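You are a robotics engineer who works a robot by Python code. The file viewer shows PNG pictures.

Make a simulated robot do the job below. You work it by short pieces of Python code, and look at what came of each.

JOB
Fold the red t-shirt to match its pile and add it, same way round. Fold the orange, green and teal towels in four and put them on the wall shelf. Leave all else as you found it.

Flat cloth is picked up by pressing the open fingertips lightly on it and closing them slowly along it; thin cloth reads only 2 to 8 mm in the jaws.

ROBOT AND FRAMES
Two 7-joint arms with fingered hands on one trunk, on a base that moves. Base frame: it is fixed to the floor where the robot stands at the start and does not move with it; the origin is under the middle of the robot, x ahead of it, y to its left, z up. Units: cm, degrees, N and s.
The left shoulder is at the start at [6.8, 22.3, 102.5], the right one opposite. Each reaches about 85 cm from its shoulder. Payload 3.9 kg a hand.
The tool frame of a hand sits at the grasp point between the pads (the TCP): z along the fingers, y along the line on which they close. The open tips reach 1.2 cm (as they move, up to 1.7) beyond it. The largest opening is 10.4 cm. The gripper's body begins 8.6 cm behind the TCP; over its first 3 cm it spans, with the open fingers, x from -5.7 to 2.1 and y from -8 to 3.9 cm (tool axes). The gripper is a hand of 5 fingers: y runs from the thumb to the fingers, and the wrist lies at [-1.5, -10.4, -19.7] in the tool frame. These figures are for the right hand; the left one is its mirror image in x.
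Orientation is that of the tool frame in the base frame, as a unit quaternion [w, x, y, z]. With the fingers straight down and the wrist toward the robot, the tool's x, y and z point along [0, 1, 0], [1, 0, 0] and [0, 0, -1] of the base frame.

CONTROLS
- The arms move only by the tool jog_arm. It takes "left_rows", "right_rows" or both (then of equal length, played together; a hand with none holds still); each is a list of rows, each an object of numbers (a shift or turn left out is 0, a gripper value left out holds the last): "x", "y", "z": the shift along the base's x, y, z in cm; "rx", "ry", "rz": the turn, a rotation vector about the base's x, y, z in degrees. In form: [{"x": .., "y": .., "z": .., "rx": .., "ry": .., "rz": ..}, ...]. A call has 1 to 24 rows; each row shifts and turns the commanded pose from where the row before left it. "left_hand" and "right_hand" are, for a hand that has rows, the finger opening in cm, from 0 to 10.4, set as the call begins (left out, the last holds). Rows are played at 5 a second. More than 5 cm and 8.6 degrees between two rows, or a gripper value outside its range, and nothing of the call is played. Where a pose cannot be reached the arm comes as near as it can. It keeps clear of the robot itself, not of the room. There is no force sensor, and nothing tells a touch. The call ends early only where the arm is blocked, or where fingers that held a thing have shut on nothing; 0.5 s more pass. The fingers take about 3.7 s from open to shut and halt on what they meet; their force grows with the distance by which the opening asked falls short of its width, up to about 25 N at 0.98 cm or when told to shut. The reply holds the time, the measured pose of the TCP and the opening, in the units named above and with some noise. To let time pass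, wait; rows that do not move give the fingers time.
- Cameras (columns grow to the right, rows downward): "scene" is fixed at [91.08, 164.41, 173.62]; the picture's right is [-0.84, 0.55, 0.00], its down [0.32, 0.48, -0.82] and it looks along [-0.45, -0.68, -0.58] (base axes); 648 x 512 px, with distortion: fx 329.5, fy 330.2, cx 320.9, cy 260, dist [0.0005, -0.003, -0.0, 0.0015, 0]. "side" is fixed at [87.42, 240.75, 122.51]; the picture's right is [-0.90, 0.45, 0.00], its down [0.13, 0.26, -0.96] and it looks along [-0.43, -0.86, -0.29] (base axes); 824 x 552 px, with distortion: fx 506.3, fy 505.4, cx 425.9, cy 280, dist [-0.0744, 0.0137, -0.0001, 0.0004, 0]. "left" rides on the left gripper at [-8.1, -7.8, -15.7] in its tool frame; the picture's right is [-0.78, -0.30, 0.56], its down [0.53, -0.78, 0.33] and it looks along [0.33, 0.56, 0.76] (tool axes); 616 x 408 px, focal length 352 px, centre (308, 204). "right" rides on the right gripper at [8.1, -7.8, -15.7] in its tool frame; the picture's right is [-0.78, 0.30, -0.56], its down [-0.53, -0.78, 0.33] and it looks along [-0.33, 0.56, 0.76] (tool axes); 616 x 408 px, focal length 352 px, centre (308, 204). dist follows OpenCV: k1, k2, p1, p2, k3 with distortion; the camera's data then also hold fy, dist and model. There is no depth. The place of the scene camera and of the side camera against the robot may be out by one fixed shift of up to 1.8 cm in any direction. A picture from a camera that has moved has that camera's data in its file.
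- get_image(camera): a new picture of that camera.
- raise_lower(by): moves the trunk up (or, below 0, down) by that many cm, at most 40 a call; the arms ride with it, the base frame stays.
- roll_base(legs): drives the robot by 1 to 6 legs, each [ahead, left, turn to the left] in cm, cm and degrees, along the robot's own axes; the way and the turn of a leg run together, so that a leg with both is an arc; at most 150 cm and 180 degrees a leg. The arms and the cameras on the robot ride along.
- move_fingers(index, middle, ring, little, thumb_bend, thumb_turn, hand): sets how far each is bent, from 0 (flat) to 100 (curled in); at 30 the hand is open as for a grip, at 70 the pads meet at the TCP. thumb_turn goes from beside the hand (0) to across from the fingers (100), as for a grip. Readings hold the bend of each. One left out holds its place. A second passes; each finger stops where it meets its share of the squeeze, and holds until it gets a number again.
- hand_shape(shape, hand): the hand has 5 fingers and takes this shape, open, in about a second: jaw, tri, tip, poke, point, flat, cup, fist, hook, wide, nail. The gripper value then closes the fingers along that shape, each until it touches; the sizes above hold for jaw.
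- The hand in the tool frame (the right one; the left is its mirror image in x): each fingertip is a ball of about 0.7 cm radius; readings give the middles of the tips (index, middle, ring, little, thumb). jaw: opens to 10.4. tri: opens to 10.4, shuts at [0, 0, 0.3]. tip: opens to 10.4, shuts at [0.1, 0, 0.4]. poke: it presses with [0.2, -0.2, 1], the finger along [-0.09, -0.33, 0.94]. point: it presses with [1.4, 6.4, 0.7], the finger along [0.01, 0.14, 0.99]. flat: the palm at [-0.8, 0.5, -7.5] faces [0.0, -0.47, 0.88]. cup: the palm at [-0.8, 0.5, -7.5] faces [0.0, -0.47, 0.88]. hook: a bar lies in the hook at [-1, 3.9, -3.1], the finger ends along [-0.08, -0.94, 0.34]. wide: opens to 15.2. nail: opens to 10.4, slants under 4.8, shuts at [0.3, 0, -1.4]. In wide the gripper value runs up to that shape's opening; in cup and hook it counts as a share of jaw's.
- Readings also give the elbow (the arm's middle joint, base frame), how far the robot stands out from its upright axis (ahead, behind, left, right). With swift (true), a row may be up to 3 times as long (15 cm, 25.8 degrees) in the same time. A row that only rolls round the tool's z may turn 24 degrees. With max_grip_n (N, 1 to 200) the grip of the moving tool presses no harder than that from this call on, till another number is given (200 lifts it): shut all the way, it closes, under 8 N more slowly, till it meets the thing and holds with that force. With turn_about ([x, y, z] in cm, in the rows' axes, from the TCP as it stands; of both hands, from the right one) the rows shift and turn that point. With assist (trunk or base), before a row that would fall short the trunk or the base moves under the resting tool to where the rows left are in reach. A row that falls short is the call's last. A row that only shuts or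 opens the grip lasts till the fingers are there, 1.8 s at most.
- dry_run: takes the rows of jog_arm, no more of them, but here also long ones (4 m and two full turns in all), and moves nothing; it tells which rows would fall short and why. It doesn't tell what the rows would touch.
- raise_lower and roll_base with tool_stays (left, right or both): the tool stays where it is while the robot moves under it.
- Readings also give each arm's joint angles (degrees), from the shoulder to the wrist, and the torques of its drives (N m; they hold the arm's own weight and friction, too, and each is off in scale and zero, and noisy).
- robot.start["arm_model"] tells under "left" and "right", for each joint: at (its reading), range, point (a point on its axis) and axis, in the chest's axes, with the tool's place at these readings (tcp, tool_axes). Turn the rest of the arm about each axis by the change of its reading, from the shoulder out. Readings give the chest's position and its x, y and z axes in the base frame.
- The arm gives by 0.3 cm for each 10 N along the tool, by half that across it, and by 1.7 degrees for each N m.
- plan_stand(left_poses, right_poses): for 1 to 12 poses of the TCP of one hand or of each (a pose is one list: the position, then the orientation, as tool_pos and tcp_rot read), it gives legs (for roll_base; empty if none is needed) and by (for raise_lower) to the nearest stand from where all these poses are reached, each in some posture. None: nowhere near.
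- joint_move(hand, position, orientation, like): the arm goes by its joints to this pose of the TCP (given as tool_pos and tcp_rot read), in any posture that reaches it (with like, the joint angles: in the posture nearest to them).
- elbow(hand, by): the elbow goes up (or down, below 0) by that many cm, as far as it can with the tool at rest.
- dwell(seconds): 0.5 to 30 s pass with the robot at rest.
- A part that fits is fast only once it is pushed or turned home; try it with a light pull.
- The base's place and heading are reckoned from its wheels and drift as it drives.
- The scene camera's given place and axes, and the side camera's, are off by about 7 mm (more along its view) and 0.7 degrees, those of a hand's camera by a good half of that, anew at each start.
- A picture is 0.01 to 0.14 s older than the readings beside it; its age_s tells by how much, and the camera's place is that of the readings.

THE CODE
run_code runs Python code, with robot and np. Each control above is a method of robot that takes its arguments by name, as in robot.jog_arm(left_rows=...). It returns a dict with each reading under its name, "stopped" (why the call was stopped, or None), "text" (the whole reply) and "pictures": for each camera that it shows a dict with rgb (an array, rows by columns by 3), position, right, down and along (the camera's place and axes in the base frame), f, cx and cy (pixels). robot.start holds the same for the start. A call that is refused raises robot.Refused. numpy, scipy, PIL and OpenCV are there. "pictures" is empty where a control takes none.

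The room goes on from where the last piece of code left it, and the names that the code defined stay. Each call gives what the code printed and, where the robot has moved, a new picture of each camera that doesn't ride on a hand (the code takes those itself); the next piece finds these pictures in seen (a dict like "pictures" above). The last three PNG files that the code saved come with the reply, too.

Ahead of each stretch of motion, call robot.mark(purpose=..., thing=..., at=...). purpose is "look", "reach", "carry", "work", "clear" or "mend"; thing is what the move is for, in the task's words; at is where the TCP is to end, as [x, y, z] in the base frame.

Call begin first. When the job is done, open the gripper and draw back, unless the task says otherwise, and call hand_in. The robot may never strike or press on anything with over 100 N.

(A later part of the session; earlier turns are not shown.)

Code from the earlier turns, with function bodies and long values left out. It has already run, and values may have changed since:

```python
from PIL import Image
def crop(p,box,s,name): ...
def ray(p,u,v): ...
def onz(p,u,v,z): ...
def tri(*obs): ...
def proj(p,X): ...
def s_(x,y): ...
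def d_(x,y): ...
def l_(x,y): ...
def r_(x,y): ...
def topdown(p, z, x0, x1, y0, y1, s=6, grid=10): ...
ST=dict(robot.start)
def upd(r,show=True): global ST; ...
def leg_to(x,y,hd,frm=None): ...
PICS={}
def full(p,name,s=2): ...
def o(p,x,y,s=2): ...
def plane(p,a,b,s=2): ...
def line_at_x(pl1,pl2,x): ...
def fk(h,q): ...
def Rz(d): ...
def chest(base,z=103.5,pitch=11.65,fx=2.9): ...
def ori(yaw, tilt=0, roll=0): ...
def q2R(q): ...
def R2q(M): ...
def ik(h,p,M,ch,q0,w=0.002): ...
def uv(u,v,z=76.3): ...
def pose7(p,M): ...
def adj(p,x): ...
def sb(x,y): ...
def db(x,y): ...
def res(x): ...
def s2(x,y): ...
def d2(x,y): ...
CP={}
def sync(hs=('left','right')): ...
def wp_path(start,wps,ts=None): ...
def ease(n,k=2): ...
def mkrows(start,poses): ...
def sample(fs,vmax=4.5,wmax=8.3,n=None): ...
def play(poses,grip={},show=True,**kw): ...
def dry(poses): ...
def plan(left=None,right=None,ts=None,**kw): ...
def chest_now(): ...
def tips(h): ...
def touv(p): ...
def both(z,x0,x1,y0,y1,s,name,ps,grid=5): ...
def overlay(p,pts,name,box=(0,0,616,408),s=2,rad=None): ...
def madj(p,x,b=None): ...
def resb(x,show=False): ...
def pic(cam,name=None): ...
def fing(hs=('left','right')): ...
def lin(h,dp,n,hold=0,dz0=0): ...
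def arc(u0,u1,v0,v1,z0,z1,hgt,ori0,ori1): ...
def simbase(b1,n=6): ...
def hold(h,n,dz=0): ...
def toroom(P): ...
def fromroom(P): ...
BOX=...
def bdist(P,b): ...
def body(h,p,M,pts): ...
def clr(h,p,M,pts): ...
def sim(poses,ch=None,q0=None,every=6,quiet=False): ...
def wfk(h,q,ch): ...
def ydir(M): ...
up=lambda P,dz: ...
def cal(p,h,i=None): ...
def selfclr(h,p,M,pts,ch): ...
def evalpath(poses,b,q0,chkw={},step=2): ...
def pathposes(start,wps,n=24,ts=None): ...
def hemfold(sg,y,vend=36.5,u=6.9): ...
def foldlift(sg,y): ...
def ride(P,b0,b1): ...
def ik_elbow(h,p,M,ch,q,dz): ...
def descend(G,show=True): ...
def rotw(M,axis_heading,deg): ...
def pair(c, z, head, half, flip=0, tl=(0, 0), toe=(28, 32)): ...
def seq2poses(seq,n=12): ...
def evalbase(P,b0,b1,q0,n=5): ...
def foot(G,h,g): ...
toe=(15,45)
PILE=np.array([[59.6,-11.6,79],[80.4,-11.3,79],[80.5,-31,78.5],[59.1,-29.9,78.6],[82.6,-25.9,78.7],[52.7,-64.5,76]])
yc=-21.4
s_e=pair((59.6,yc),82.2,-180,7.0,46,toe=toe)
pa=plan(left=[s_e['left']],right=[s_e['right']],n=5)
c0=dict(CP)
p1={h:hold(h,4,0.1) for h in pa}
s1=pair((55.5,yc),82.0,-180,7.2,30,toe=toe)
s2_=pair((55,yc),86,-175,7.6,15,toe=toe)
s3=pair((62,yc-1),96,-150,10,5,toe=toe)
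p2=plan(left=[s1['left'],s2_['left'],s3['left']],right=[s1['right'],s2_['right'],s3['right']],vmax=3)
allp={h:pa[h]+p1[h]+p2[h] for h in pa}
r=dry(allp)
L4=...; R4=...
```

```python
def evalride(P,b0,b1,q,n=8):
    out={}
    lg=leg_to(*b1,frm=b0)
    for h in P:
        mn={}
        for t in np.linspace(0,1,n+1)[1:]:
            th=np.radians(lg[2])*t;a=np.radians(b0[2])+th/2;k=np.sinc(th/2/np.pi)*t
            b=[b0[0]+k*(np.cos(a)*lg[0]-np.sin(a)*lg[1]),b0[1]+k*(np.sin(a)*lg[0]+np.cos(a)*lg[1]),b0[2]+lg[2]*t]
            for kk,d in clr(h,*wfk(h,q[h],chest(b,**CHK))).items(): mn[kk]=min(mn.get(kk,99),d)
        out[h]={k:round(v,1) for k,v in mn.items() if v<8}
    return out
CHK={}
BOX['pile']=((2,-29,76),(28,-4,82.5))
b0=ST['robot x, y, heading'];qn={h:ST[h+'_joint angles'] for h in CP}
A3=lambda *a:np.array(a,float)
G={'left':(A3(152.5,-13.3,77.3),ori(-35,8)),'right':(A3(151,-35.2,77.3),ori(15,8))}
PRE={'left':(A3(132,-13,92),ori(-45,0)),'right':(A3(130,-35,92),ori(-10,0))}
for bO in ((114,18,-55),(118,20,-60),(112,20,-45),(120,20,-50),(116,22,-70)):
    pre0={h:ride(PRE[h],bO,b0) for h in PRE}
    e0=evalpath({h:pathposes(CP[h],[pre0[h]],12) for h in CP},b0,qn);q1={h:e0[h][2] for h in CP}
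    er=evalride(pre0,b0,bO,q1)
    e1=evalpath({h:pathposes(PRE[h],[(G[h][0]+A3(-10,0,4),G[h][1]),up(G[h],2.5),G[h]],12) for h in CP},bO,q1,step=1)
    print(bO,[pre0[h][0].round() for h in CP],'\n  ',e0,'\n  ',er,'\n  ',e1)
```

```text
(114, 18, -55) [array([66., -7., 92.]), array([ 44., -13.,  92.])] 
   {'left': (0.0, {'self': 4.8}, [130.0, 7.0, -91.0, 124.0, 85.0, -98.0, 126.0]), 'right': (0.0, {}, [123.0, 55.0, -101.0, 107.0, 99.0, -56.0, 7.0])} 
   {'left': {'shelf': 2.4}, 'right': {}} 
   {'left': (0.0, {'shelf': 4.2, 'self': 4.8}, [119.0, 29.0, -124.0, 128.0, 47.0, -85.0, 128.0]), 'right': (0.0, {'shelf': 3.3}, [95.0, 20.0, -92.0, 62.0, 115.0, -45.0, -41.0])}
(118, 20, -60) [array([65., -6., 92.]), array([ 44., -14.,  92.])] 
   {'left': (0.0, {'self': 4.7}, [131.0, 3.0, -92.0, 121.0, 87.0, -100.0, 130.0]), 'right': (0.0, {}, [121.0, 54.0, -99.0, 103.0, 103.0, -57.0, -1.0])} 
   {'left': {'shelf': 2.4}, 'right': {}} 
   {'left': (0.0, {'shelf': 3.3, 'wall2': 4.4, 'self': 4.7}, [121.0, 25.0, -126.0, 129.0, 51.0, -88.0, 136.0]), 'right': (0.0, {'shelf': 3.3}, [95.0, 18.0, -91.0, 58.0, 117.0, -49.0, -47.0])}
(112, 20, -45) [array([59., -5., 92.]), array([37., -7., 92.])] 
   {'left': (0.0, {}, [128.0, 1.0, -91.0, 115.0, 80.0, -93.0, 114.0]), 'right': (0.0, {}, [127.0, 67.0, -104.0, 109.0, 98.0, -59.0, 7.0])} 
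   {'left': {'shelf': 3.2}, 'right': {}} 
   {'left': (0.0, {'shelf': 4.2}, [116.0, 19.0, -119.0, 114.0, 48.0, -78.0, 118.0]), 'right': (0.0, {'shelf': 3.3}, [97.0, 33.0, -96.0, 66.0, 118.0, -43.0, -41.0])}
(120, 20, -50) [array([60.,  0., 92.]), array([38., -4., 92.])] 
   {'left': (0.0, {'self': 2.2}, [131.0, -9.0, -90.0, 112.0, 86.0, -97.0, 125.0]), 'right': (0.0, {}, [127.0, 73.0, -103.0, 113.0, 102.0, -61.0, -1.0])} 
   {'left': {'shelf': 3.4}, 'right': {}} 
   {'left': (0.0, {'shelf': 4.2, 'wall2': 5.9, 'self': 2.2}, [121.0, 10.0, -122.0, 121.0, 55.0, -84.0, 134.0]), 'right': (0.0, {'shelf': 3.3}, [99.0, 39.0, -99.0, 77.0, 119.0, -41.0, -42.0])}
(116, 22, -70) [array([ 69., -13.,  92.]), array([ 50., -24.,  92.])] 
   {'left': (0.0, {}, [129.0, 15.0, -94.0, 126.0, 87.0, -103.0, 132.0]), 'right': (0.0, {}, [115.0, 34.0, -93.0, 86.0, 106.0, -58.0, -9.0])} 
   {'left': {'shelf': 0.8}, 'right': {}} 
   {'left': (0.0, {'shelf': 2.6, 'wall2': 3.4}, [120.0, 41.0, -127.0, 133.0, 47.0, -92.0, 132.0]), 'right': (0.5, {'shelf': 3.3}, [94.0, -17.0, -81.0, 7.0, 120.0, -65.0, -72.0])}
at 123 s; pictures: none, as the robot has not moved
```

```python
bO=(112,20,-45)
PRE={'left':(A3(128,-14,92),ori(-45,0)),'right':(A3(128,-36,92),ori(-10,0))}
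pre0={h:ride(PRE[h],bO,b0) for h in PRE}
pa=plan(left=[pre0['left']],right=[pre0['right']]);r=dry(pa);q1=sim(pa,quiet=True);print(evalride(pre0,b0,bO,q1))
if 'every row' in r['text']:
    robot.mark(purpose='reach',thing='orange towel',at=[152.5,-13.3,77.3])
    play(pa,grip={'left':3.2,'right':3.2})
    Ra=pic('right');La=pic('left')
    upd(robot.roll_base(legs=[leg_to(*bO)]));sync()
    R4=pic('right');L4=pic('left')
    full(L4,'a.png');both(76.4,135,180,-72,-4,12,'b.png',[L4,R4])
    a=overlay(pic('side'),PILE,None,(180,190,270,245),10);b=overlay(pic('scene'),PILE,None,(140,200,230,255),10)
    im=Image.new('RGB',(900,1100));im.paste(a,(0,0));im.paste(b,(0,550));im.save('c.png')
```

```text
10 rows: every row is in reach
left fingertips at the last pose, as now bent (base frame): [[55.9, -2.7, 91.7], [57.3, -3.7, 91.7], [58.7, -4.6, 92.1], [59.9, -5.6, 93.4], [58.7, 0.3, 91.8]]
right fingertips at the last pose, as now bent (base frame): [[36.6, -7.6, 91.7], [34.9, -7.6, 91.7], [33.2, -7.7, 92.1], [31.7, -7.9, 93.3], [35.9, -3.5, 91.8]]
left maxerr 0.0 clear {}
right maxerr 0.0 clear {}
{'left': {'shelf': 5.8}, 'right': {}}
t 126.4 stopped None base [88.09, 20.64, -124.1] trunk [-15.4, 23.8]
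  left [57.54, -1.46, 92.06] [0.0, 0.956, -0.293, 0.003] gap 3.18 elbow [82.2, -17.7, 118.2] q [130.4, -7.1, -91.0, 110.3, 82.5, -92.8, 116.9]
  right [35.97, -5.57, 92.05] [0.003, 1.0, 0.007, 0.002] gap 3.28 elbow [34.3, 35.0, 107.8] q [128.5, 71.5, -105.0, 109.9, 99.2, -60.0, 4.0]
t 130.6 stopped None base [111.8, 19.5, -44.4] trunk [-15.4, 23.7]
  left [127.43, -14.29, 92.05] [-0.002, 0.924, 0.383, 0.002] gap 3.18 elbow [148.0, 6.8, 118.2] q [130.4, -7.1, -91.0, 110.3, 82.5, -92.8, 116.9]
  right [127.42, -36.24, 92.07] [0.001, 0.767, 0.642, 0.003] gap 3.28 elbow [87.3, -30.3, 107.8] q [128.5, 71.5, -105.0, 109.9, 99.2, -60.0, 4.0]
at 131 s; pictures: scene, side, a.png, b.png, c.png
```

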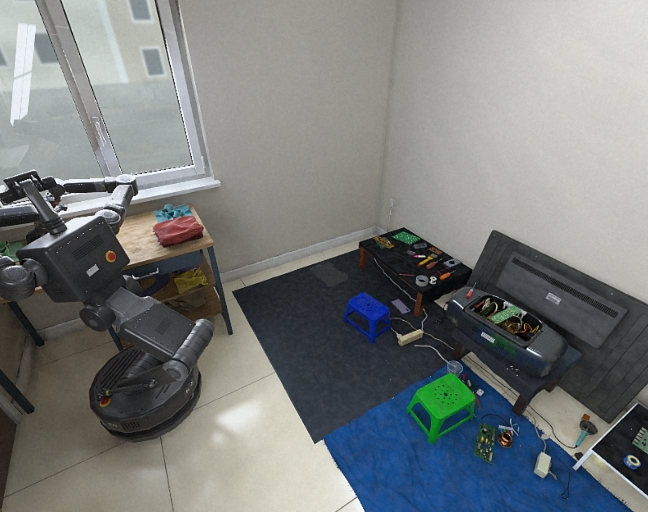

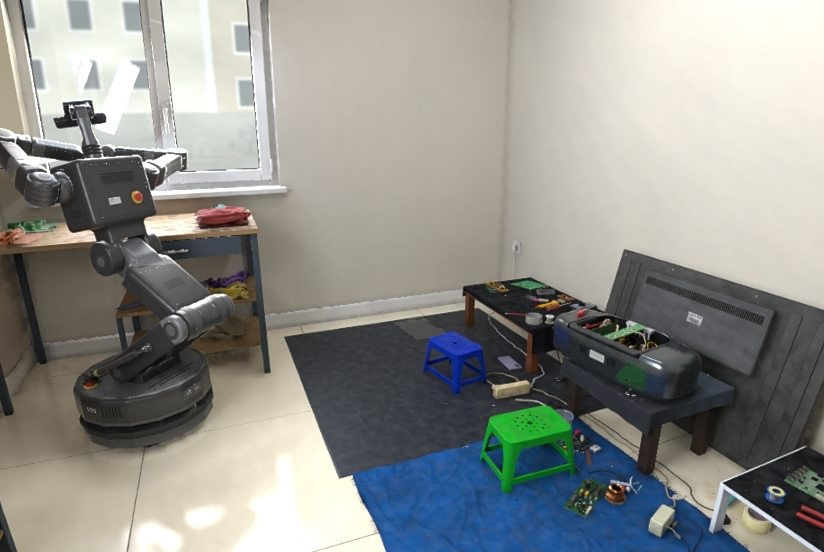

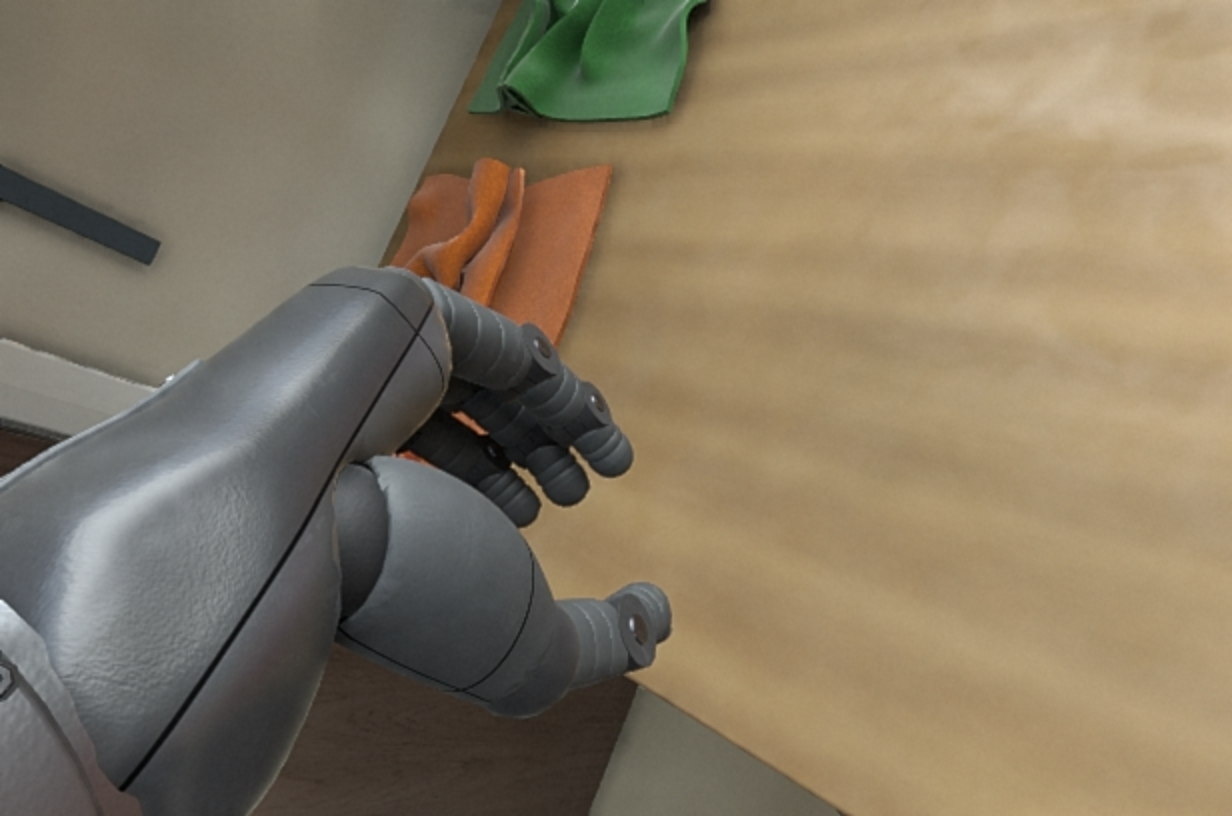

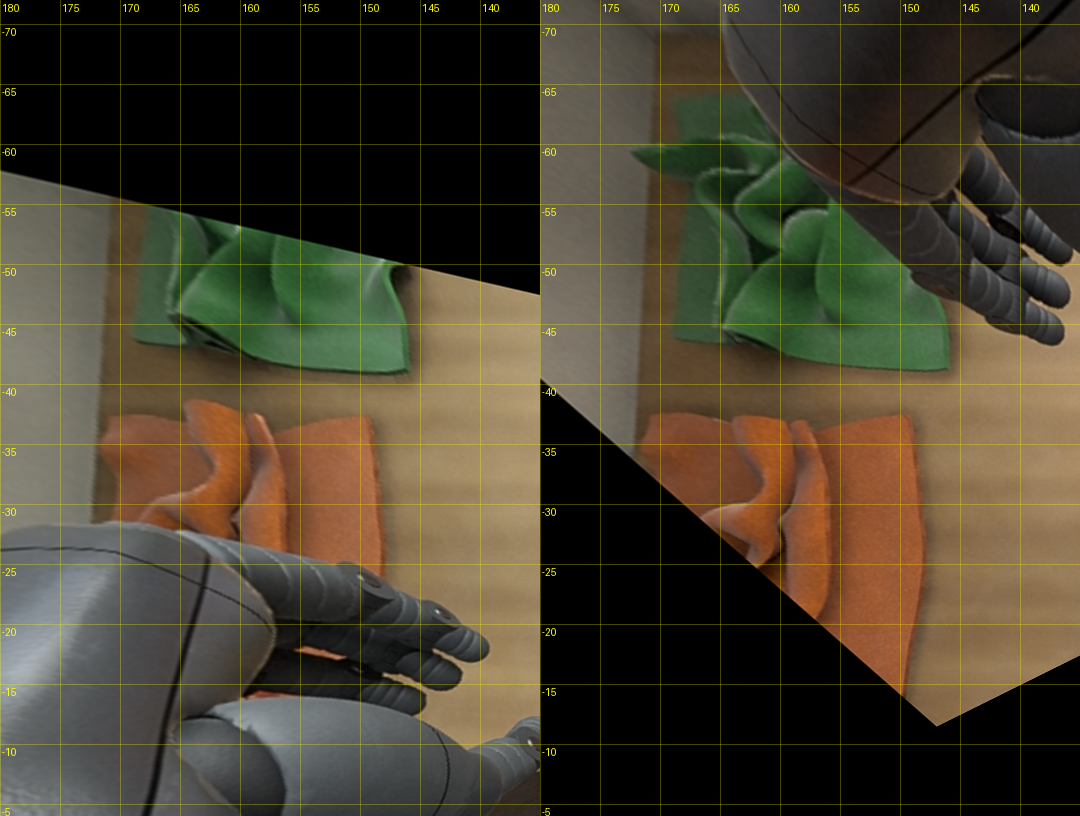

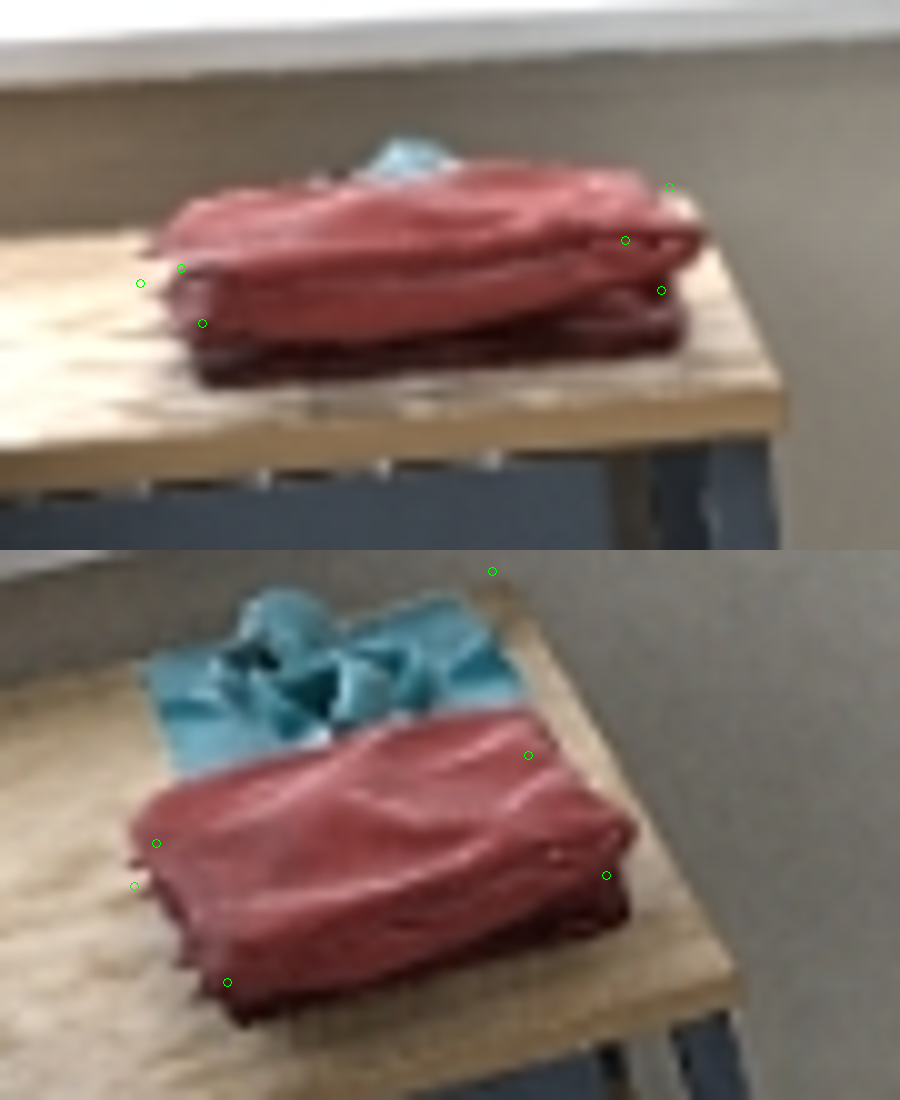

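```python
G={'left':(A3(152,-13.6,77.3),ori(-35,8)),'right':(A3(150.5,-35.4,77.3),ori(18,8))}
pa=plan(**{h:[(G[h][0]+A3(-11,0,4.5),G[h][1]),up(G[h],2.6)] for h in G},vmax=3.5)
r=dry(pa);sim(pa,quiet=True)
if 'every row' in r['text']:
    play(pa)
    R4=pic('right');L4=pic('left')
    F=np.r_[foot(G['left'],'left',3.2),foot(G['right'],'right',3.2)];print(F.round(1))
    overlay(R4,F,'a.png',rad=.7);overlay(L4,F,'b.png',rad=.7);both(76.3,140,170,-42,-6,22,'c.png',[L4,R4])
```

```text
11 rows: every row is in reach
left fingertips at the last pose, as now bent (base frame): [[153.5, -15.4, 79.8], [154.5, -14.0, 79.8], [155.4, -12.7, 80.2], [156.3, -11.4, 81.5], [150.0, -12.2, 79.3]]
right fingertips at the last pose, as now bent (base frame): [[152.5, -34.1, 79.8], [153.0, -35.7, 79.8], [153.6, -37.3, 80.2], [154.1, -38.8, 81.5], [148.3, -36.1, 79.3]]
left maxerr 0.0 clear {'shelf': (4.3, 10), 'table': (6.8, 10)}
right maxerr 0.0 clear {'shelf': (3.3, 10), 'table': (6.8, 10)}
t 133.4 stopped None base [111.8, 19.5, -44.4] trunk [-15.4, 23.7]
  left [152.04, -13.52, 79.9] [0.063, 0.885, 0.46, 0.033] gap 3.18 elbow [161.1, 16.8, 108.1] q [112.6, 21.6, -110.8, 115.3, 48.0, -83.8, 111.4]
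  right [150.51, -35.37, 79.9] [0.041, 0.586, 0.808, 0.057] gap 3.28 elbow [109.4, -32.4, 102.0] q [100.3, 33.5, -97.0, 66.1, 121.9, -45.7, -44.1]
[[153.6 -15.4  77.2]
 [154.5 -14.   77.2]
 [155.4 -12.7  77.6]
 [150.2 -12.3  76.7]
 [152.5 -34.1  77.2]
 [153.1 -35.7  77.2]
 [153.5 -37.3  77.6]
 [148.4 -36.1  76.7]]
at 133 s; pictures: scene, side, a.png, b.png, c.png
```

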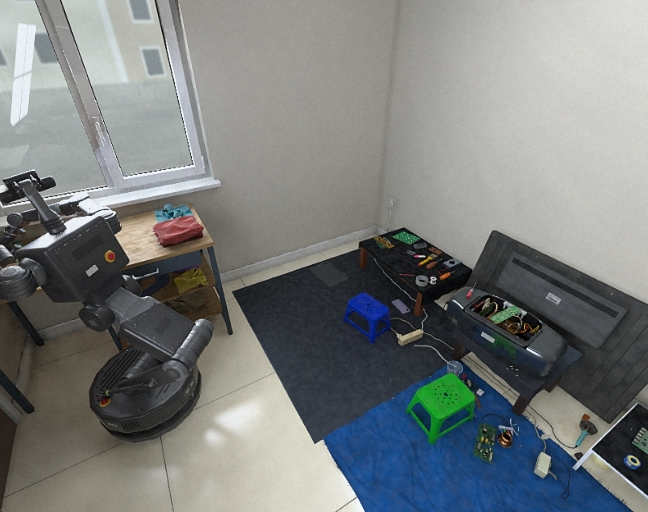

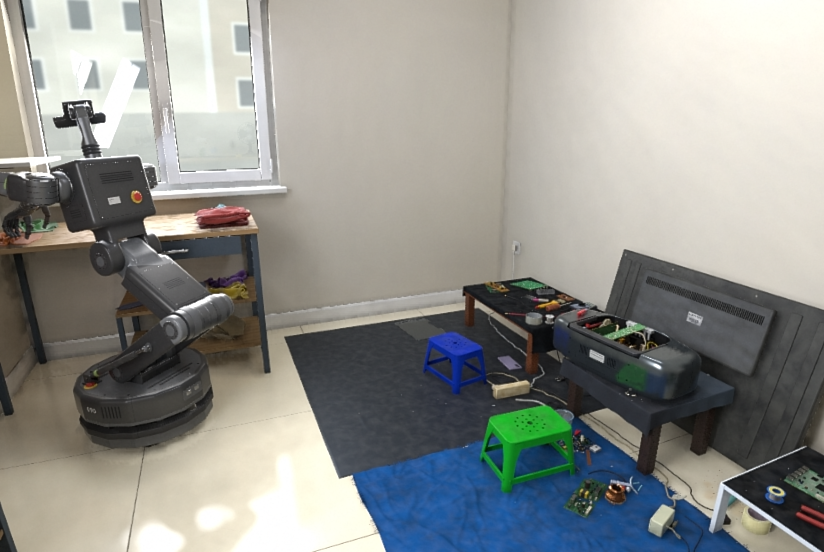

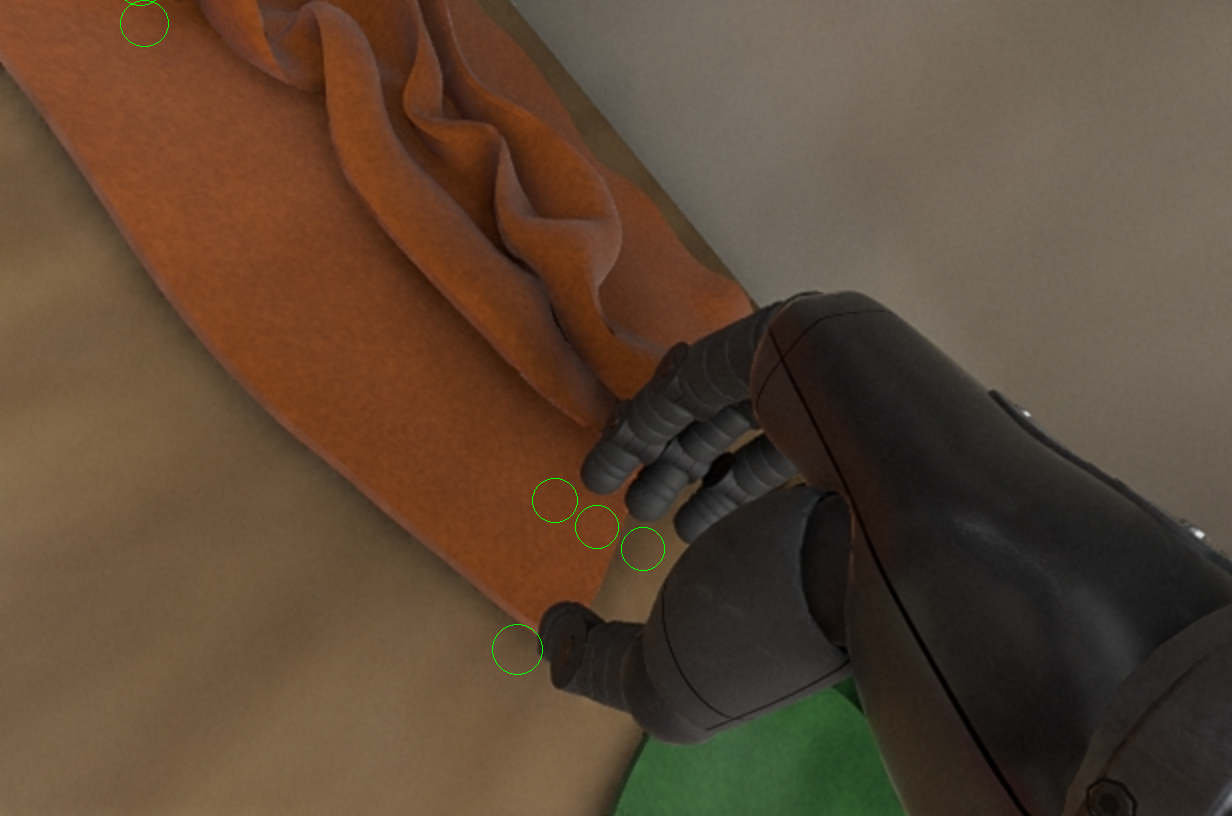

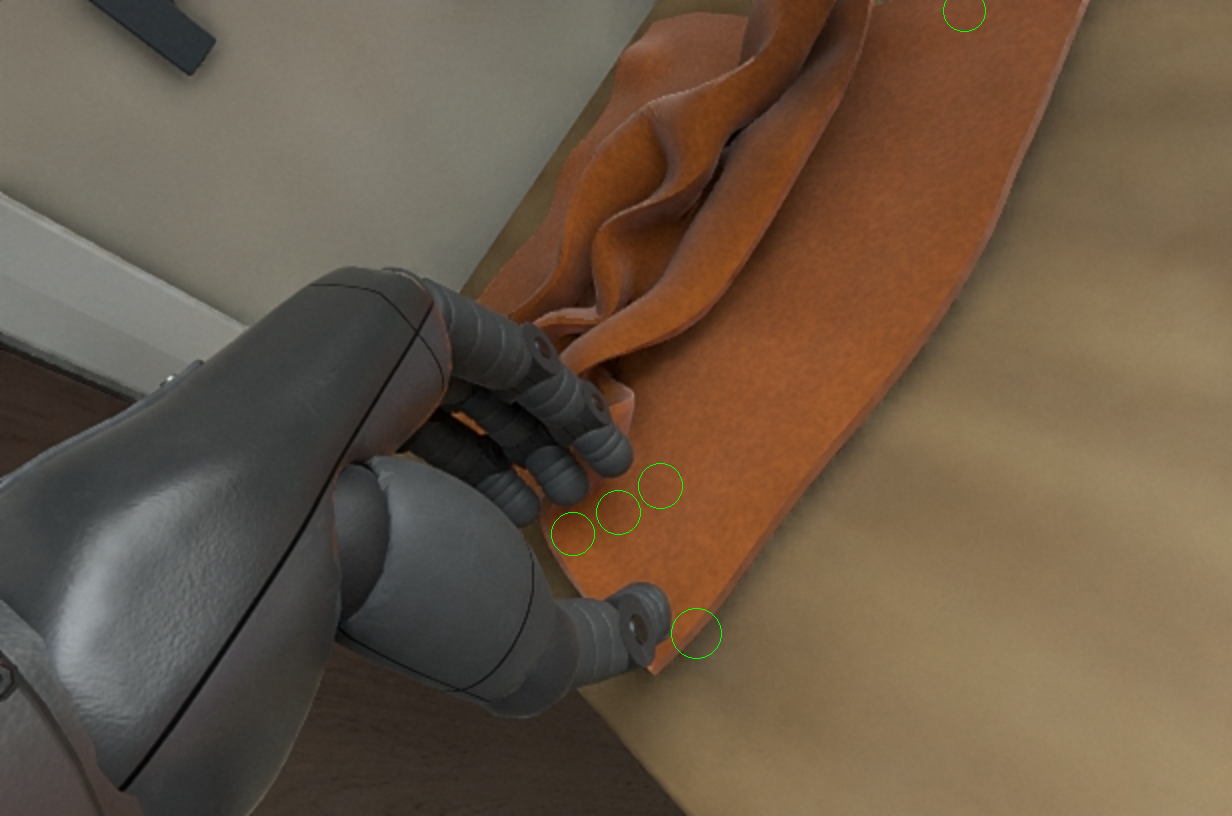

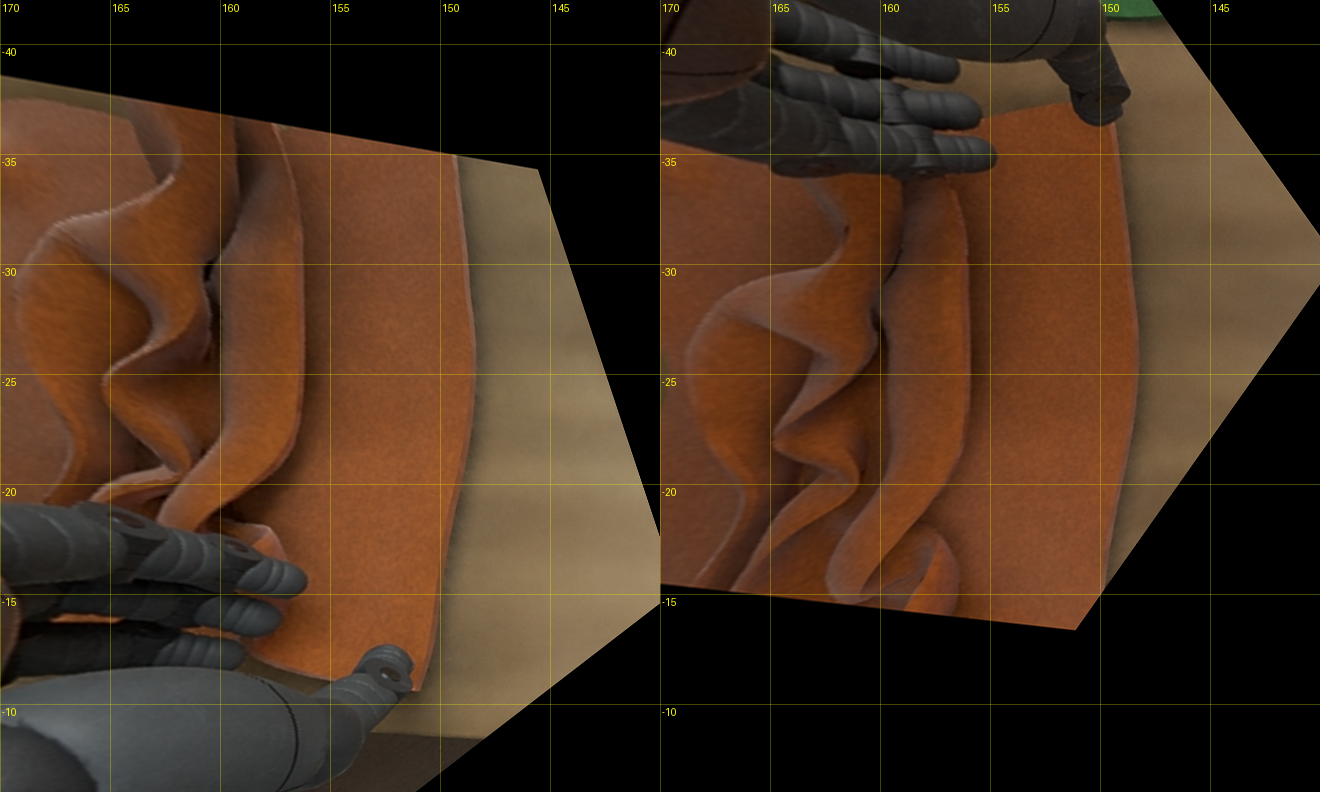

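```python
G={'left':(A3(151.6,-12.8,77.2),ori(-35,6)),'right':(A3(150.6,-35.4,77.2),ori(18,6))}
descend(G,False);fing()
robot.mark(purpose='work',thing='orange towel',at=[125,-14,105])
def pinch(G,k=1.3,dz=-.15,F=12,n=5,hold_=3):
    k=k if isinstance(k,dict) else {h:k for h in G}
    r=play({h:lin(h,ydir(G[h][1])*k[h]+A3(0,0,dz),n,hold_) for h in G},grip={h:0 for h in G},show=False,max_grip_n=F);fing(tuple(G));return r
pinch(G)
R4=pic('right');L4=pic('left');full(R4,'a.png');full(L4,'b.png')
```

```text
left cmd [151.6 -12.8  77.2] meas [151.55, -12.77, 77.44] gap 3.2 [[-0.7, 2.29, 0.39], [1.1, 2.28, 0.44], [2.77, 2.27, 0.02], [4.3, 2.49, -1.34], [0.01, -2.25, 0.31]] [57.0, 58.0, 58.0, 58.0, 57.0, 100.0] [13.21, -2.11, 3.95, -0.83, -0.73, -0.11, 0.32]
right cmd [150.6 -35.4  77.2] meas [150.59, -35.32, 77.31] gap 3.3 [[0.62, 2.4, 0.44], [-1.11, 2.33, 0.35], [-2.83, 2.46, 0.02], [-4.28, 2.57, -1.19], [-0.01, -2.37, 0.2]] [58.0, 58.0, 58.0, 58.0, 57.0, 100.0] [16.38, -0.33, 7.06, -0.18, 0.46, 0.55, -0.03]
left cmd [152.66 -13.55  77.05] meas [152.65, -13.58, 77.44] gap 0.0 [[-0.48, 0.28, 0.4], [1.08, 0.47, 0.49], [2.68, 0.01, -0.01], [4.24, 0.1, -1.25], [-0.05, -1.12, 0.41]] [71.0, 71.0, 72.0, 72.0, 70.0, 100.0] [12.35, -1.82, 2.79, -0.63, 0.21, -0.37, 0.28]
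right cmd [151.84 -35.    77.05] meas [151.91, -34.96, 77.35] gap 0.0 [[0.61, 0.03, 0.36], [-1.1, 0.33, 0.39], [-2.84, -0.03, 0.03], [-4.19, 0.1, -1.19], [0.13, -1.3, 0.44]] [70.0, 71.0, 72.0, 72.0, 69.0, 100.0] [14.74, 0.35, 5.27, -0.12, 0.23, 0.39, -0.07]
at 137 s; pictures: scene, side, a.png, b.png
```

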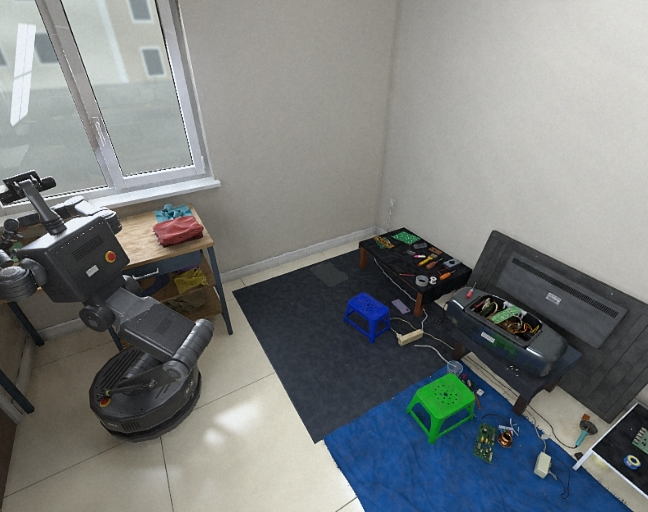

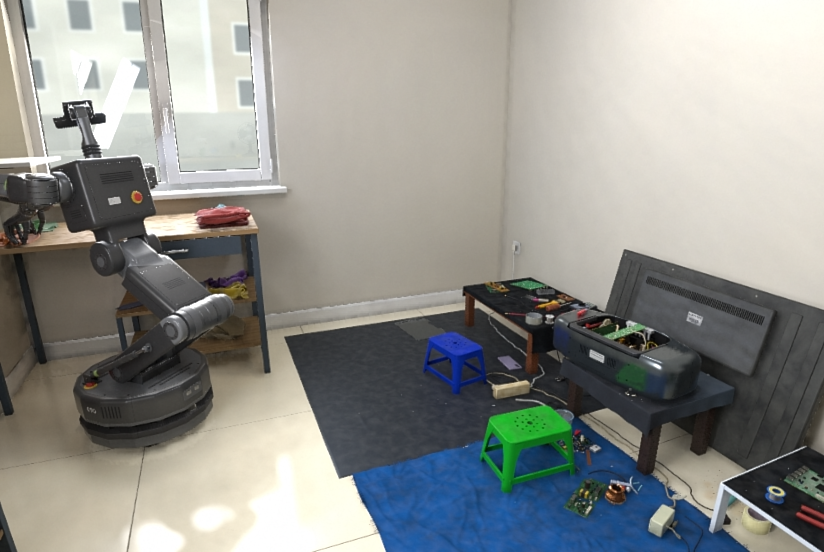

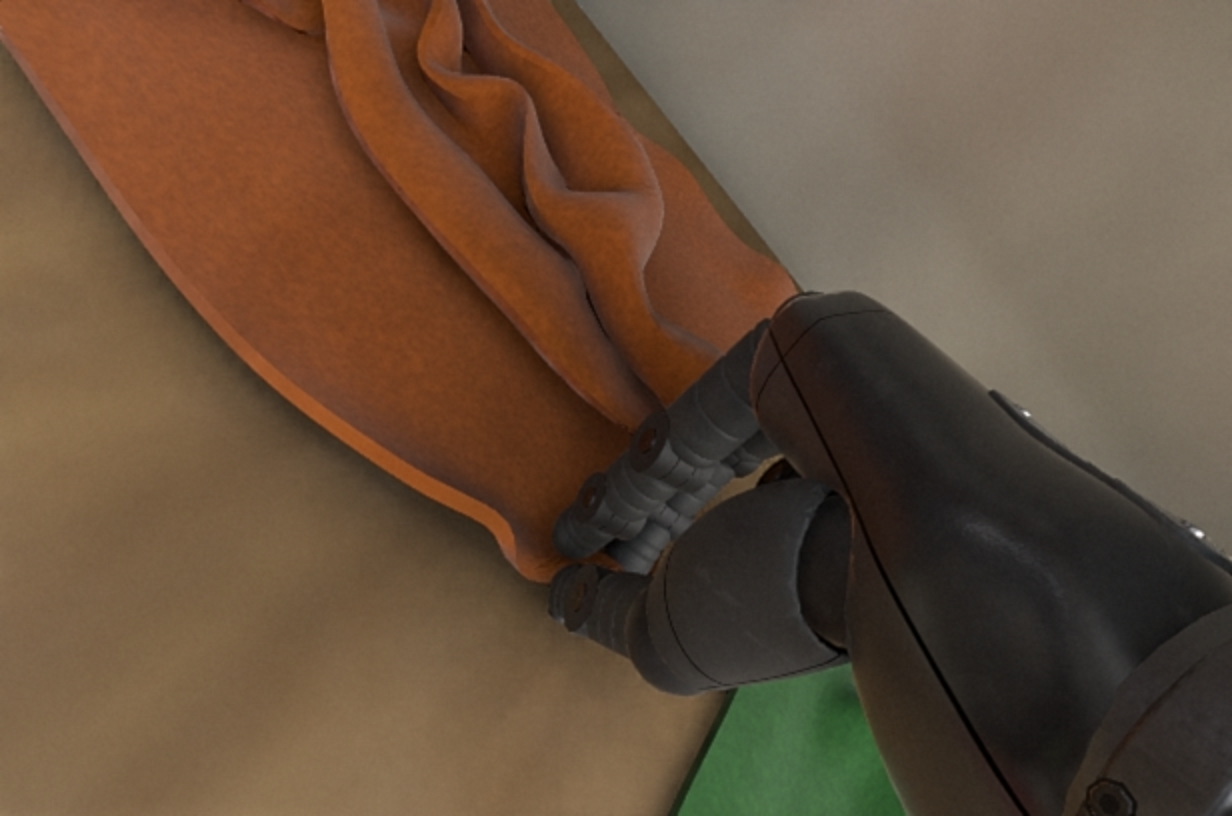

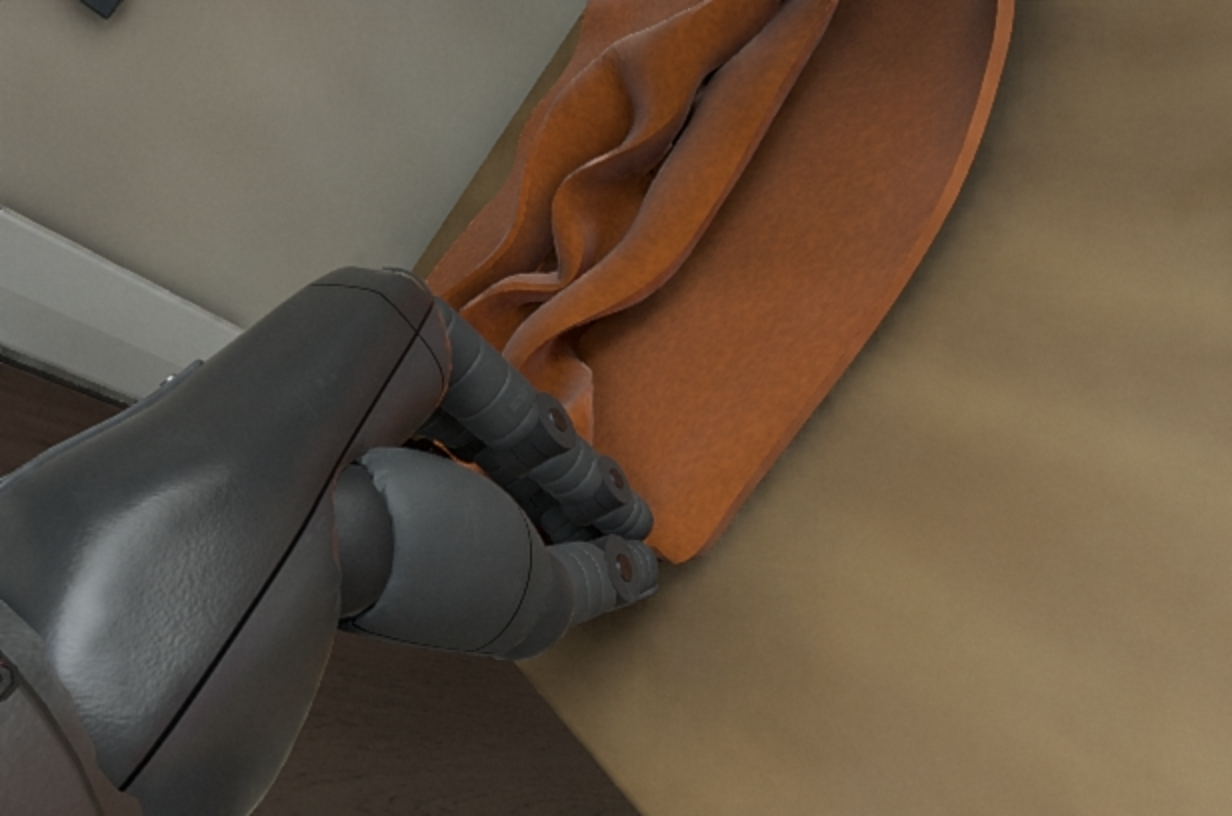

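```python
pa=plan(left=[(A3(150,-14,80),ori(-35,10)),(A3(144,-15,82.5),ori(-35,14))],right=[(A3(149.3,-35.6,80),ori(18,10)),(A3(143,-36.7,82.5),ori(18,14))],vmax=2.2)
r=dry(pa);sim(pa,quiet=True)
if 'every row' in r['text']:
    play(pa,show=False);fing()
    R4=pic('right');L4=pic('left');full(R4,'a.png');full(L4,'b.png')
```

```text
8 rows: every row is in reach
left fingertips at the last pose, as now bent (base frame): [[143.8, -15.5, 82.1], [145.0, -14.3, 82.1], [145.5, -12.8, 82.5], [146.2, -11.4, 83.7], [143.1, -14.4, 81.8]]
right fingertips at the last pose, as now bent (base frame): [[143.0, -36.0, 82.1], [143.7, -37.5, 82.2], [143.9, -39.4, 82.5], [144.2, -40.7, 83.7], [141.9, -37.0, 81.8]]
left maxerr 0.0 clear {'shelf': (5.1, 2), 'table': (4.3, 0)}
right maxerr 0.0 clear {'shelf': (4.3, 2), 'table': (4.3, 0)}
left cmd [144.  -15.   82.5] meas [143.95, -14.99, 82.52] gap 0.0 [[-0.49, -0.08, 0.31], [1.12, 0.55, 0.43], [2.72, -0.11, 0.06], [4.24, 0.1, -1.25], [-0.03, -0.9, 0.48]] [71.0, 70.0, 72.0, 72.0, 70.0, 100.0] [13.97, -0.47, 4.58, -1.1, -1.0, -0.54, 0.29]
right cmd [143.  -36.7  82.5] meas [142.99, -36.67, 82.56] gap 0.0 [[0.64, 0.15, 0.41], [-0.93, 0.32, 0.4], [-2.84, -0.03, 0.03], [-4.19, 0.1, -1.19], [0.01, -1.14, 0.43]] [70.0, 71.0, 72.0, 72.0, 69.0, 100.0] [15.5, 0.89, 8.27, 0.12, 0.55, 0.55, -0.01]
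at 139 s; pictures: scene, side, a.png, b.png
```

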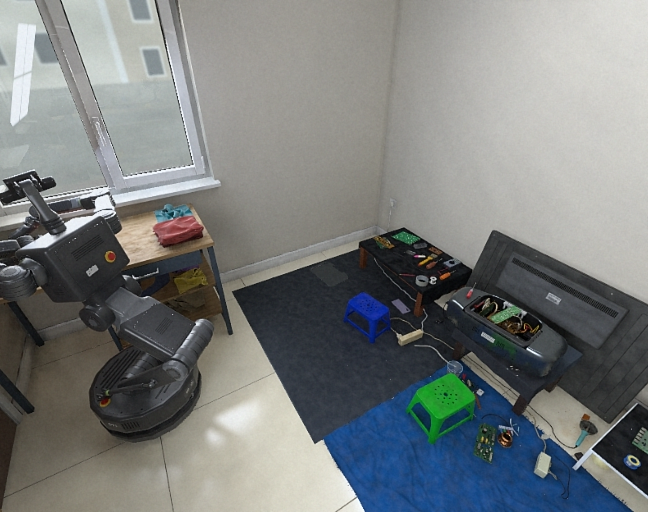

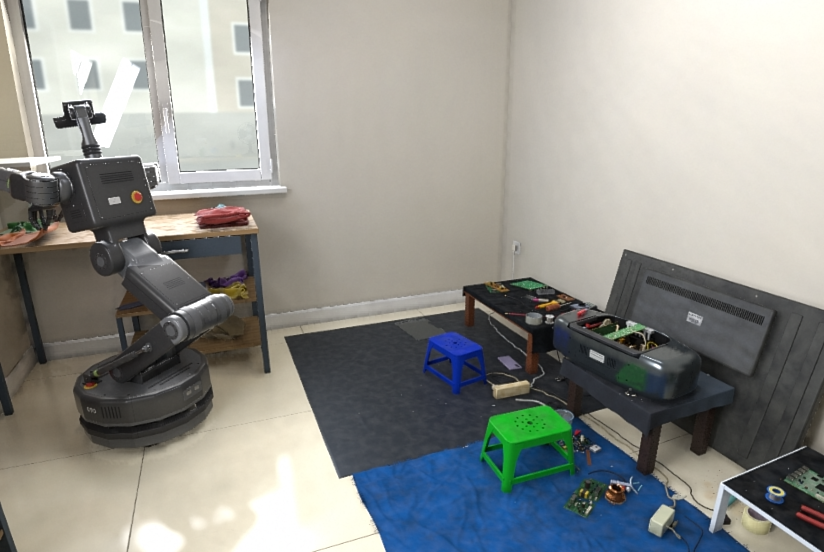

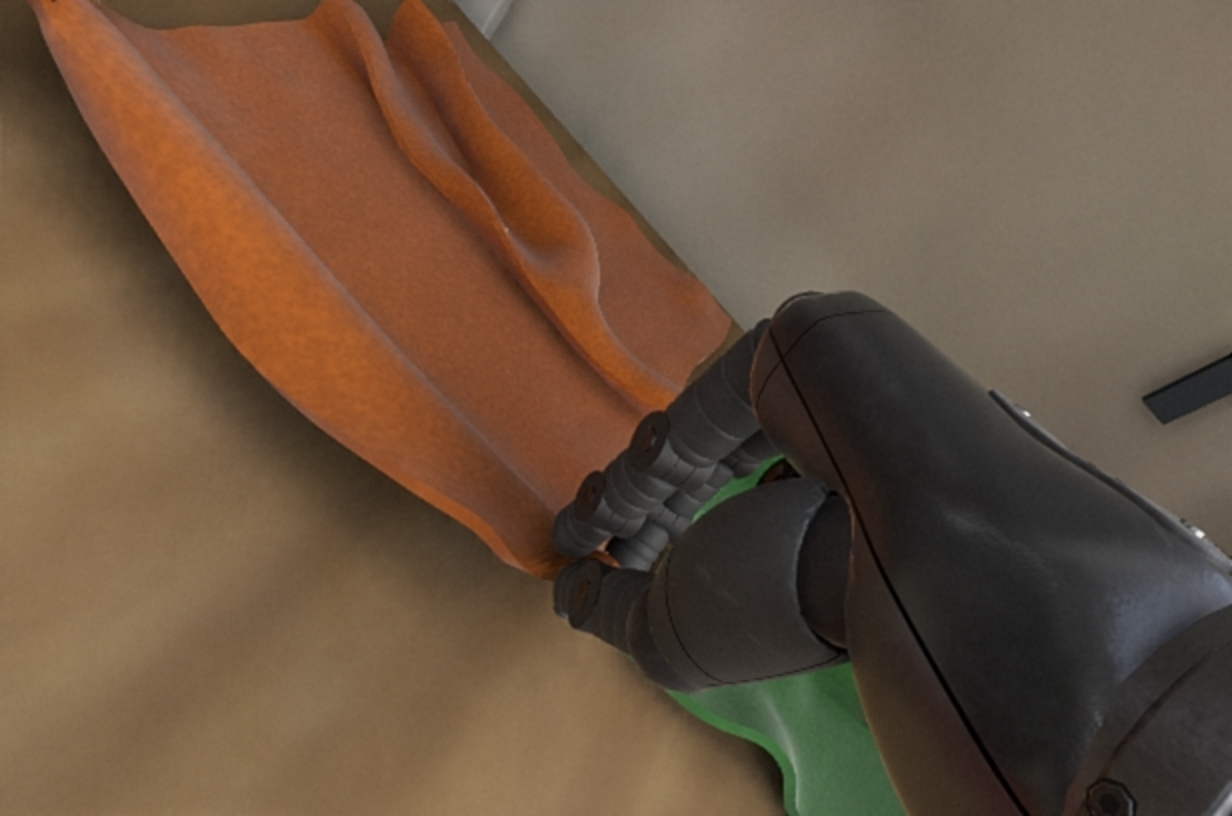

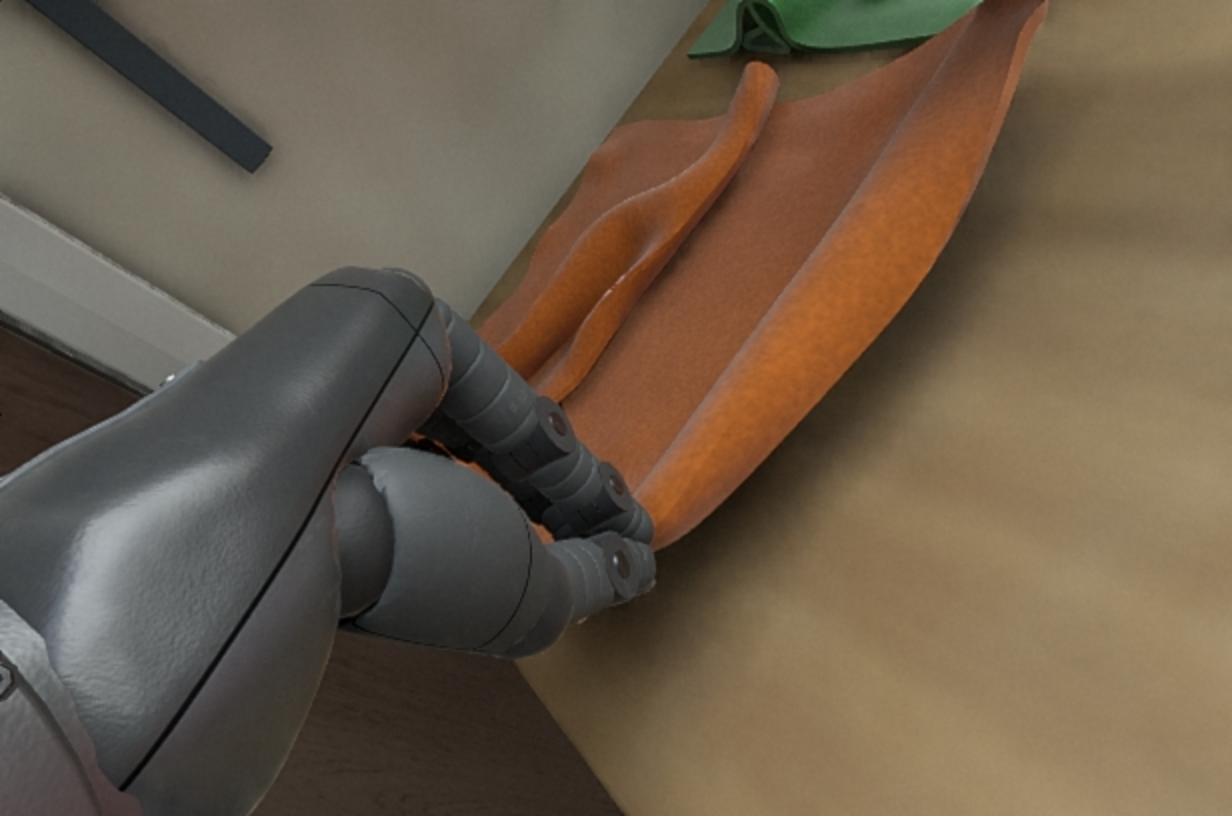

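```python
toeT=(30,20);HT=10.95
b0=ST['robot x, y, heading'];qn={h:ST[h+'_joint angles'] for h in CP}
mid=pair((128,-27),88,-5,HT,0,(12,12),toeT)
for bW in ((92,18,-44),(90,18,-40),(94,17,-40),(90,16,-50),(88,17,-55)):
    e0=evalpath({h:pathposes(CP[h],[mid[h]],8) for h in CP},b0,qn,step=1);q1={h:e0[h][2] for h in CP}
    rid={h:ride(mid[h],b0,bW) for h in CP}
    seq=[rid,pair((104,-27),96,-5,HT,0,(8,8),toeT),pair((112,-27.5),95,-5,HT,5,(0,0),toeT),pair((121,-28),88,-5,HT,20,(0,0),toeT),pair((129,-28.5),79,-5,HT,38,(0,0),toeT)]
    print(bW,e0,[rid[h][0].round() for h in rid],'\n   ',evalpath(seq2poses(seq,24),bW,q1,step=1))
```

```text
(92, 18, -44) {'left': (0.0, {'self': 2.7}, [117.0, -15.0, -93.0, 109.0, 64.0, -111.0, 128.0]), 'right': (0.0, {}, [107.0, 76.0, -92.0, 99.0, 125.0, -55.0, -46.0])} [array([109., -17.,  88.]), array([108., -39.,  88.])] 
    {'left': (0.0, {'shelf': 4.2, 'self': -0.3}, [92.0, 26.0, -81.0, 90.0, 82.0, -76.0, 77.0]), 'right': (2.5, {'shelf': 5.6}, [101.0, -1.0, -102.0, 7.0, 110.0, -93.0, -47.0])}
(90, 18, -40) {'left': (0.0, {'self': 2.7}, [117.0, -15.0, -93.0, 109.0, 64.0, -111.0, 128.0]), 'right': (0.0, {}, [107.0, 76.0, -92.0, 99.0, 125.0, -55.0, -46.0])} [array([110., -16.,  88.]), array([110., -38.,  88.])] 
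    {'left': (0.0, {'shelf': 4.2, 'self': -0.1}, [91.0, 21.0, -79.0, 82.0, 82.0, -78.0, 71.0]), 'right': (2.4, {'shelf': 5.6}, [101.0, 2.0, -100.0, 7.0, 109.0, -93.0, -46.0])}
(94, 17, -40) {'left': (0.0, {'self': 2.7}, [117.0, -15.0, -93.0, 109.0, 64.0, -111.0, 128.0]), 'right': (0.0, {}, [107.0, 76.0, -92.0, 99.0, 125.0, -55.0, -46.0])} [array([114., -17.,  88.]), array([114., -39.,  88.])] 
    {'left': (0.6, {'shelf': 4.2, 'self': -2.1}, [108.0, 21.0, -104.0, 91.0, 96.0, -60.0, 80.0]), 'right': (0.0, {'shelf': 5.6}, [101.0, 12.0, -99.0, 25.0, 108.0, -93.0, -39.0])}
(90, 16, -50) {'left': (0.0, {'self': 2.7}, [117.0, -15.0, -93.0, 109.0, 64.0, -111.0, 128.0]), 'right': (0.0, {}, [107.0, 76.0, -92.0, 99.0, 125.0, -55.0, -46.0])} [array([104., -21.,  88.]), array([100., -43.,  88.])] 
    {'left': (0.0, {'shelf': 4.2, 'self': 0.6}, [94.0, 40.0, -84.0, 98.0, 85.0, -73.0, 78.0]), 'right': (4.7, {'shelf': 5.6}, [101.0, -10.0, -104.0, 7.0, 112.0, -90.0, -44.0])}
(88, 17, -55) {'left': (0.0, {'self': 2.7}, [117.0, -15.0, -93.0, 109.0, 64.0, -111.0, 128.0]), 'right': (0.0, {}, [107.0, 76.0, -92.0, 99.0, 125.0, -55.0, -46.0])} [array([ 98., -21.,  88.]), array([ 92., -42.,  88.])] 
    {'left': (0.0, {'shelf': 4.2, 'self': 1.4}, [95.0, 47.0, -86.0, 98.0, 87.0, -72.0, 76.0]), 'right': (8.1, {'shelf': 5.6}, [101.0, -15.0, -105.0, 7.0, 113.0, -87.0, -44.0])}
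at 139 s; pictures: none, as the robot has not moved
```

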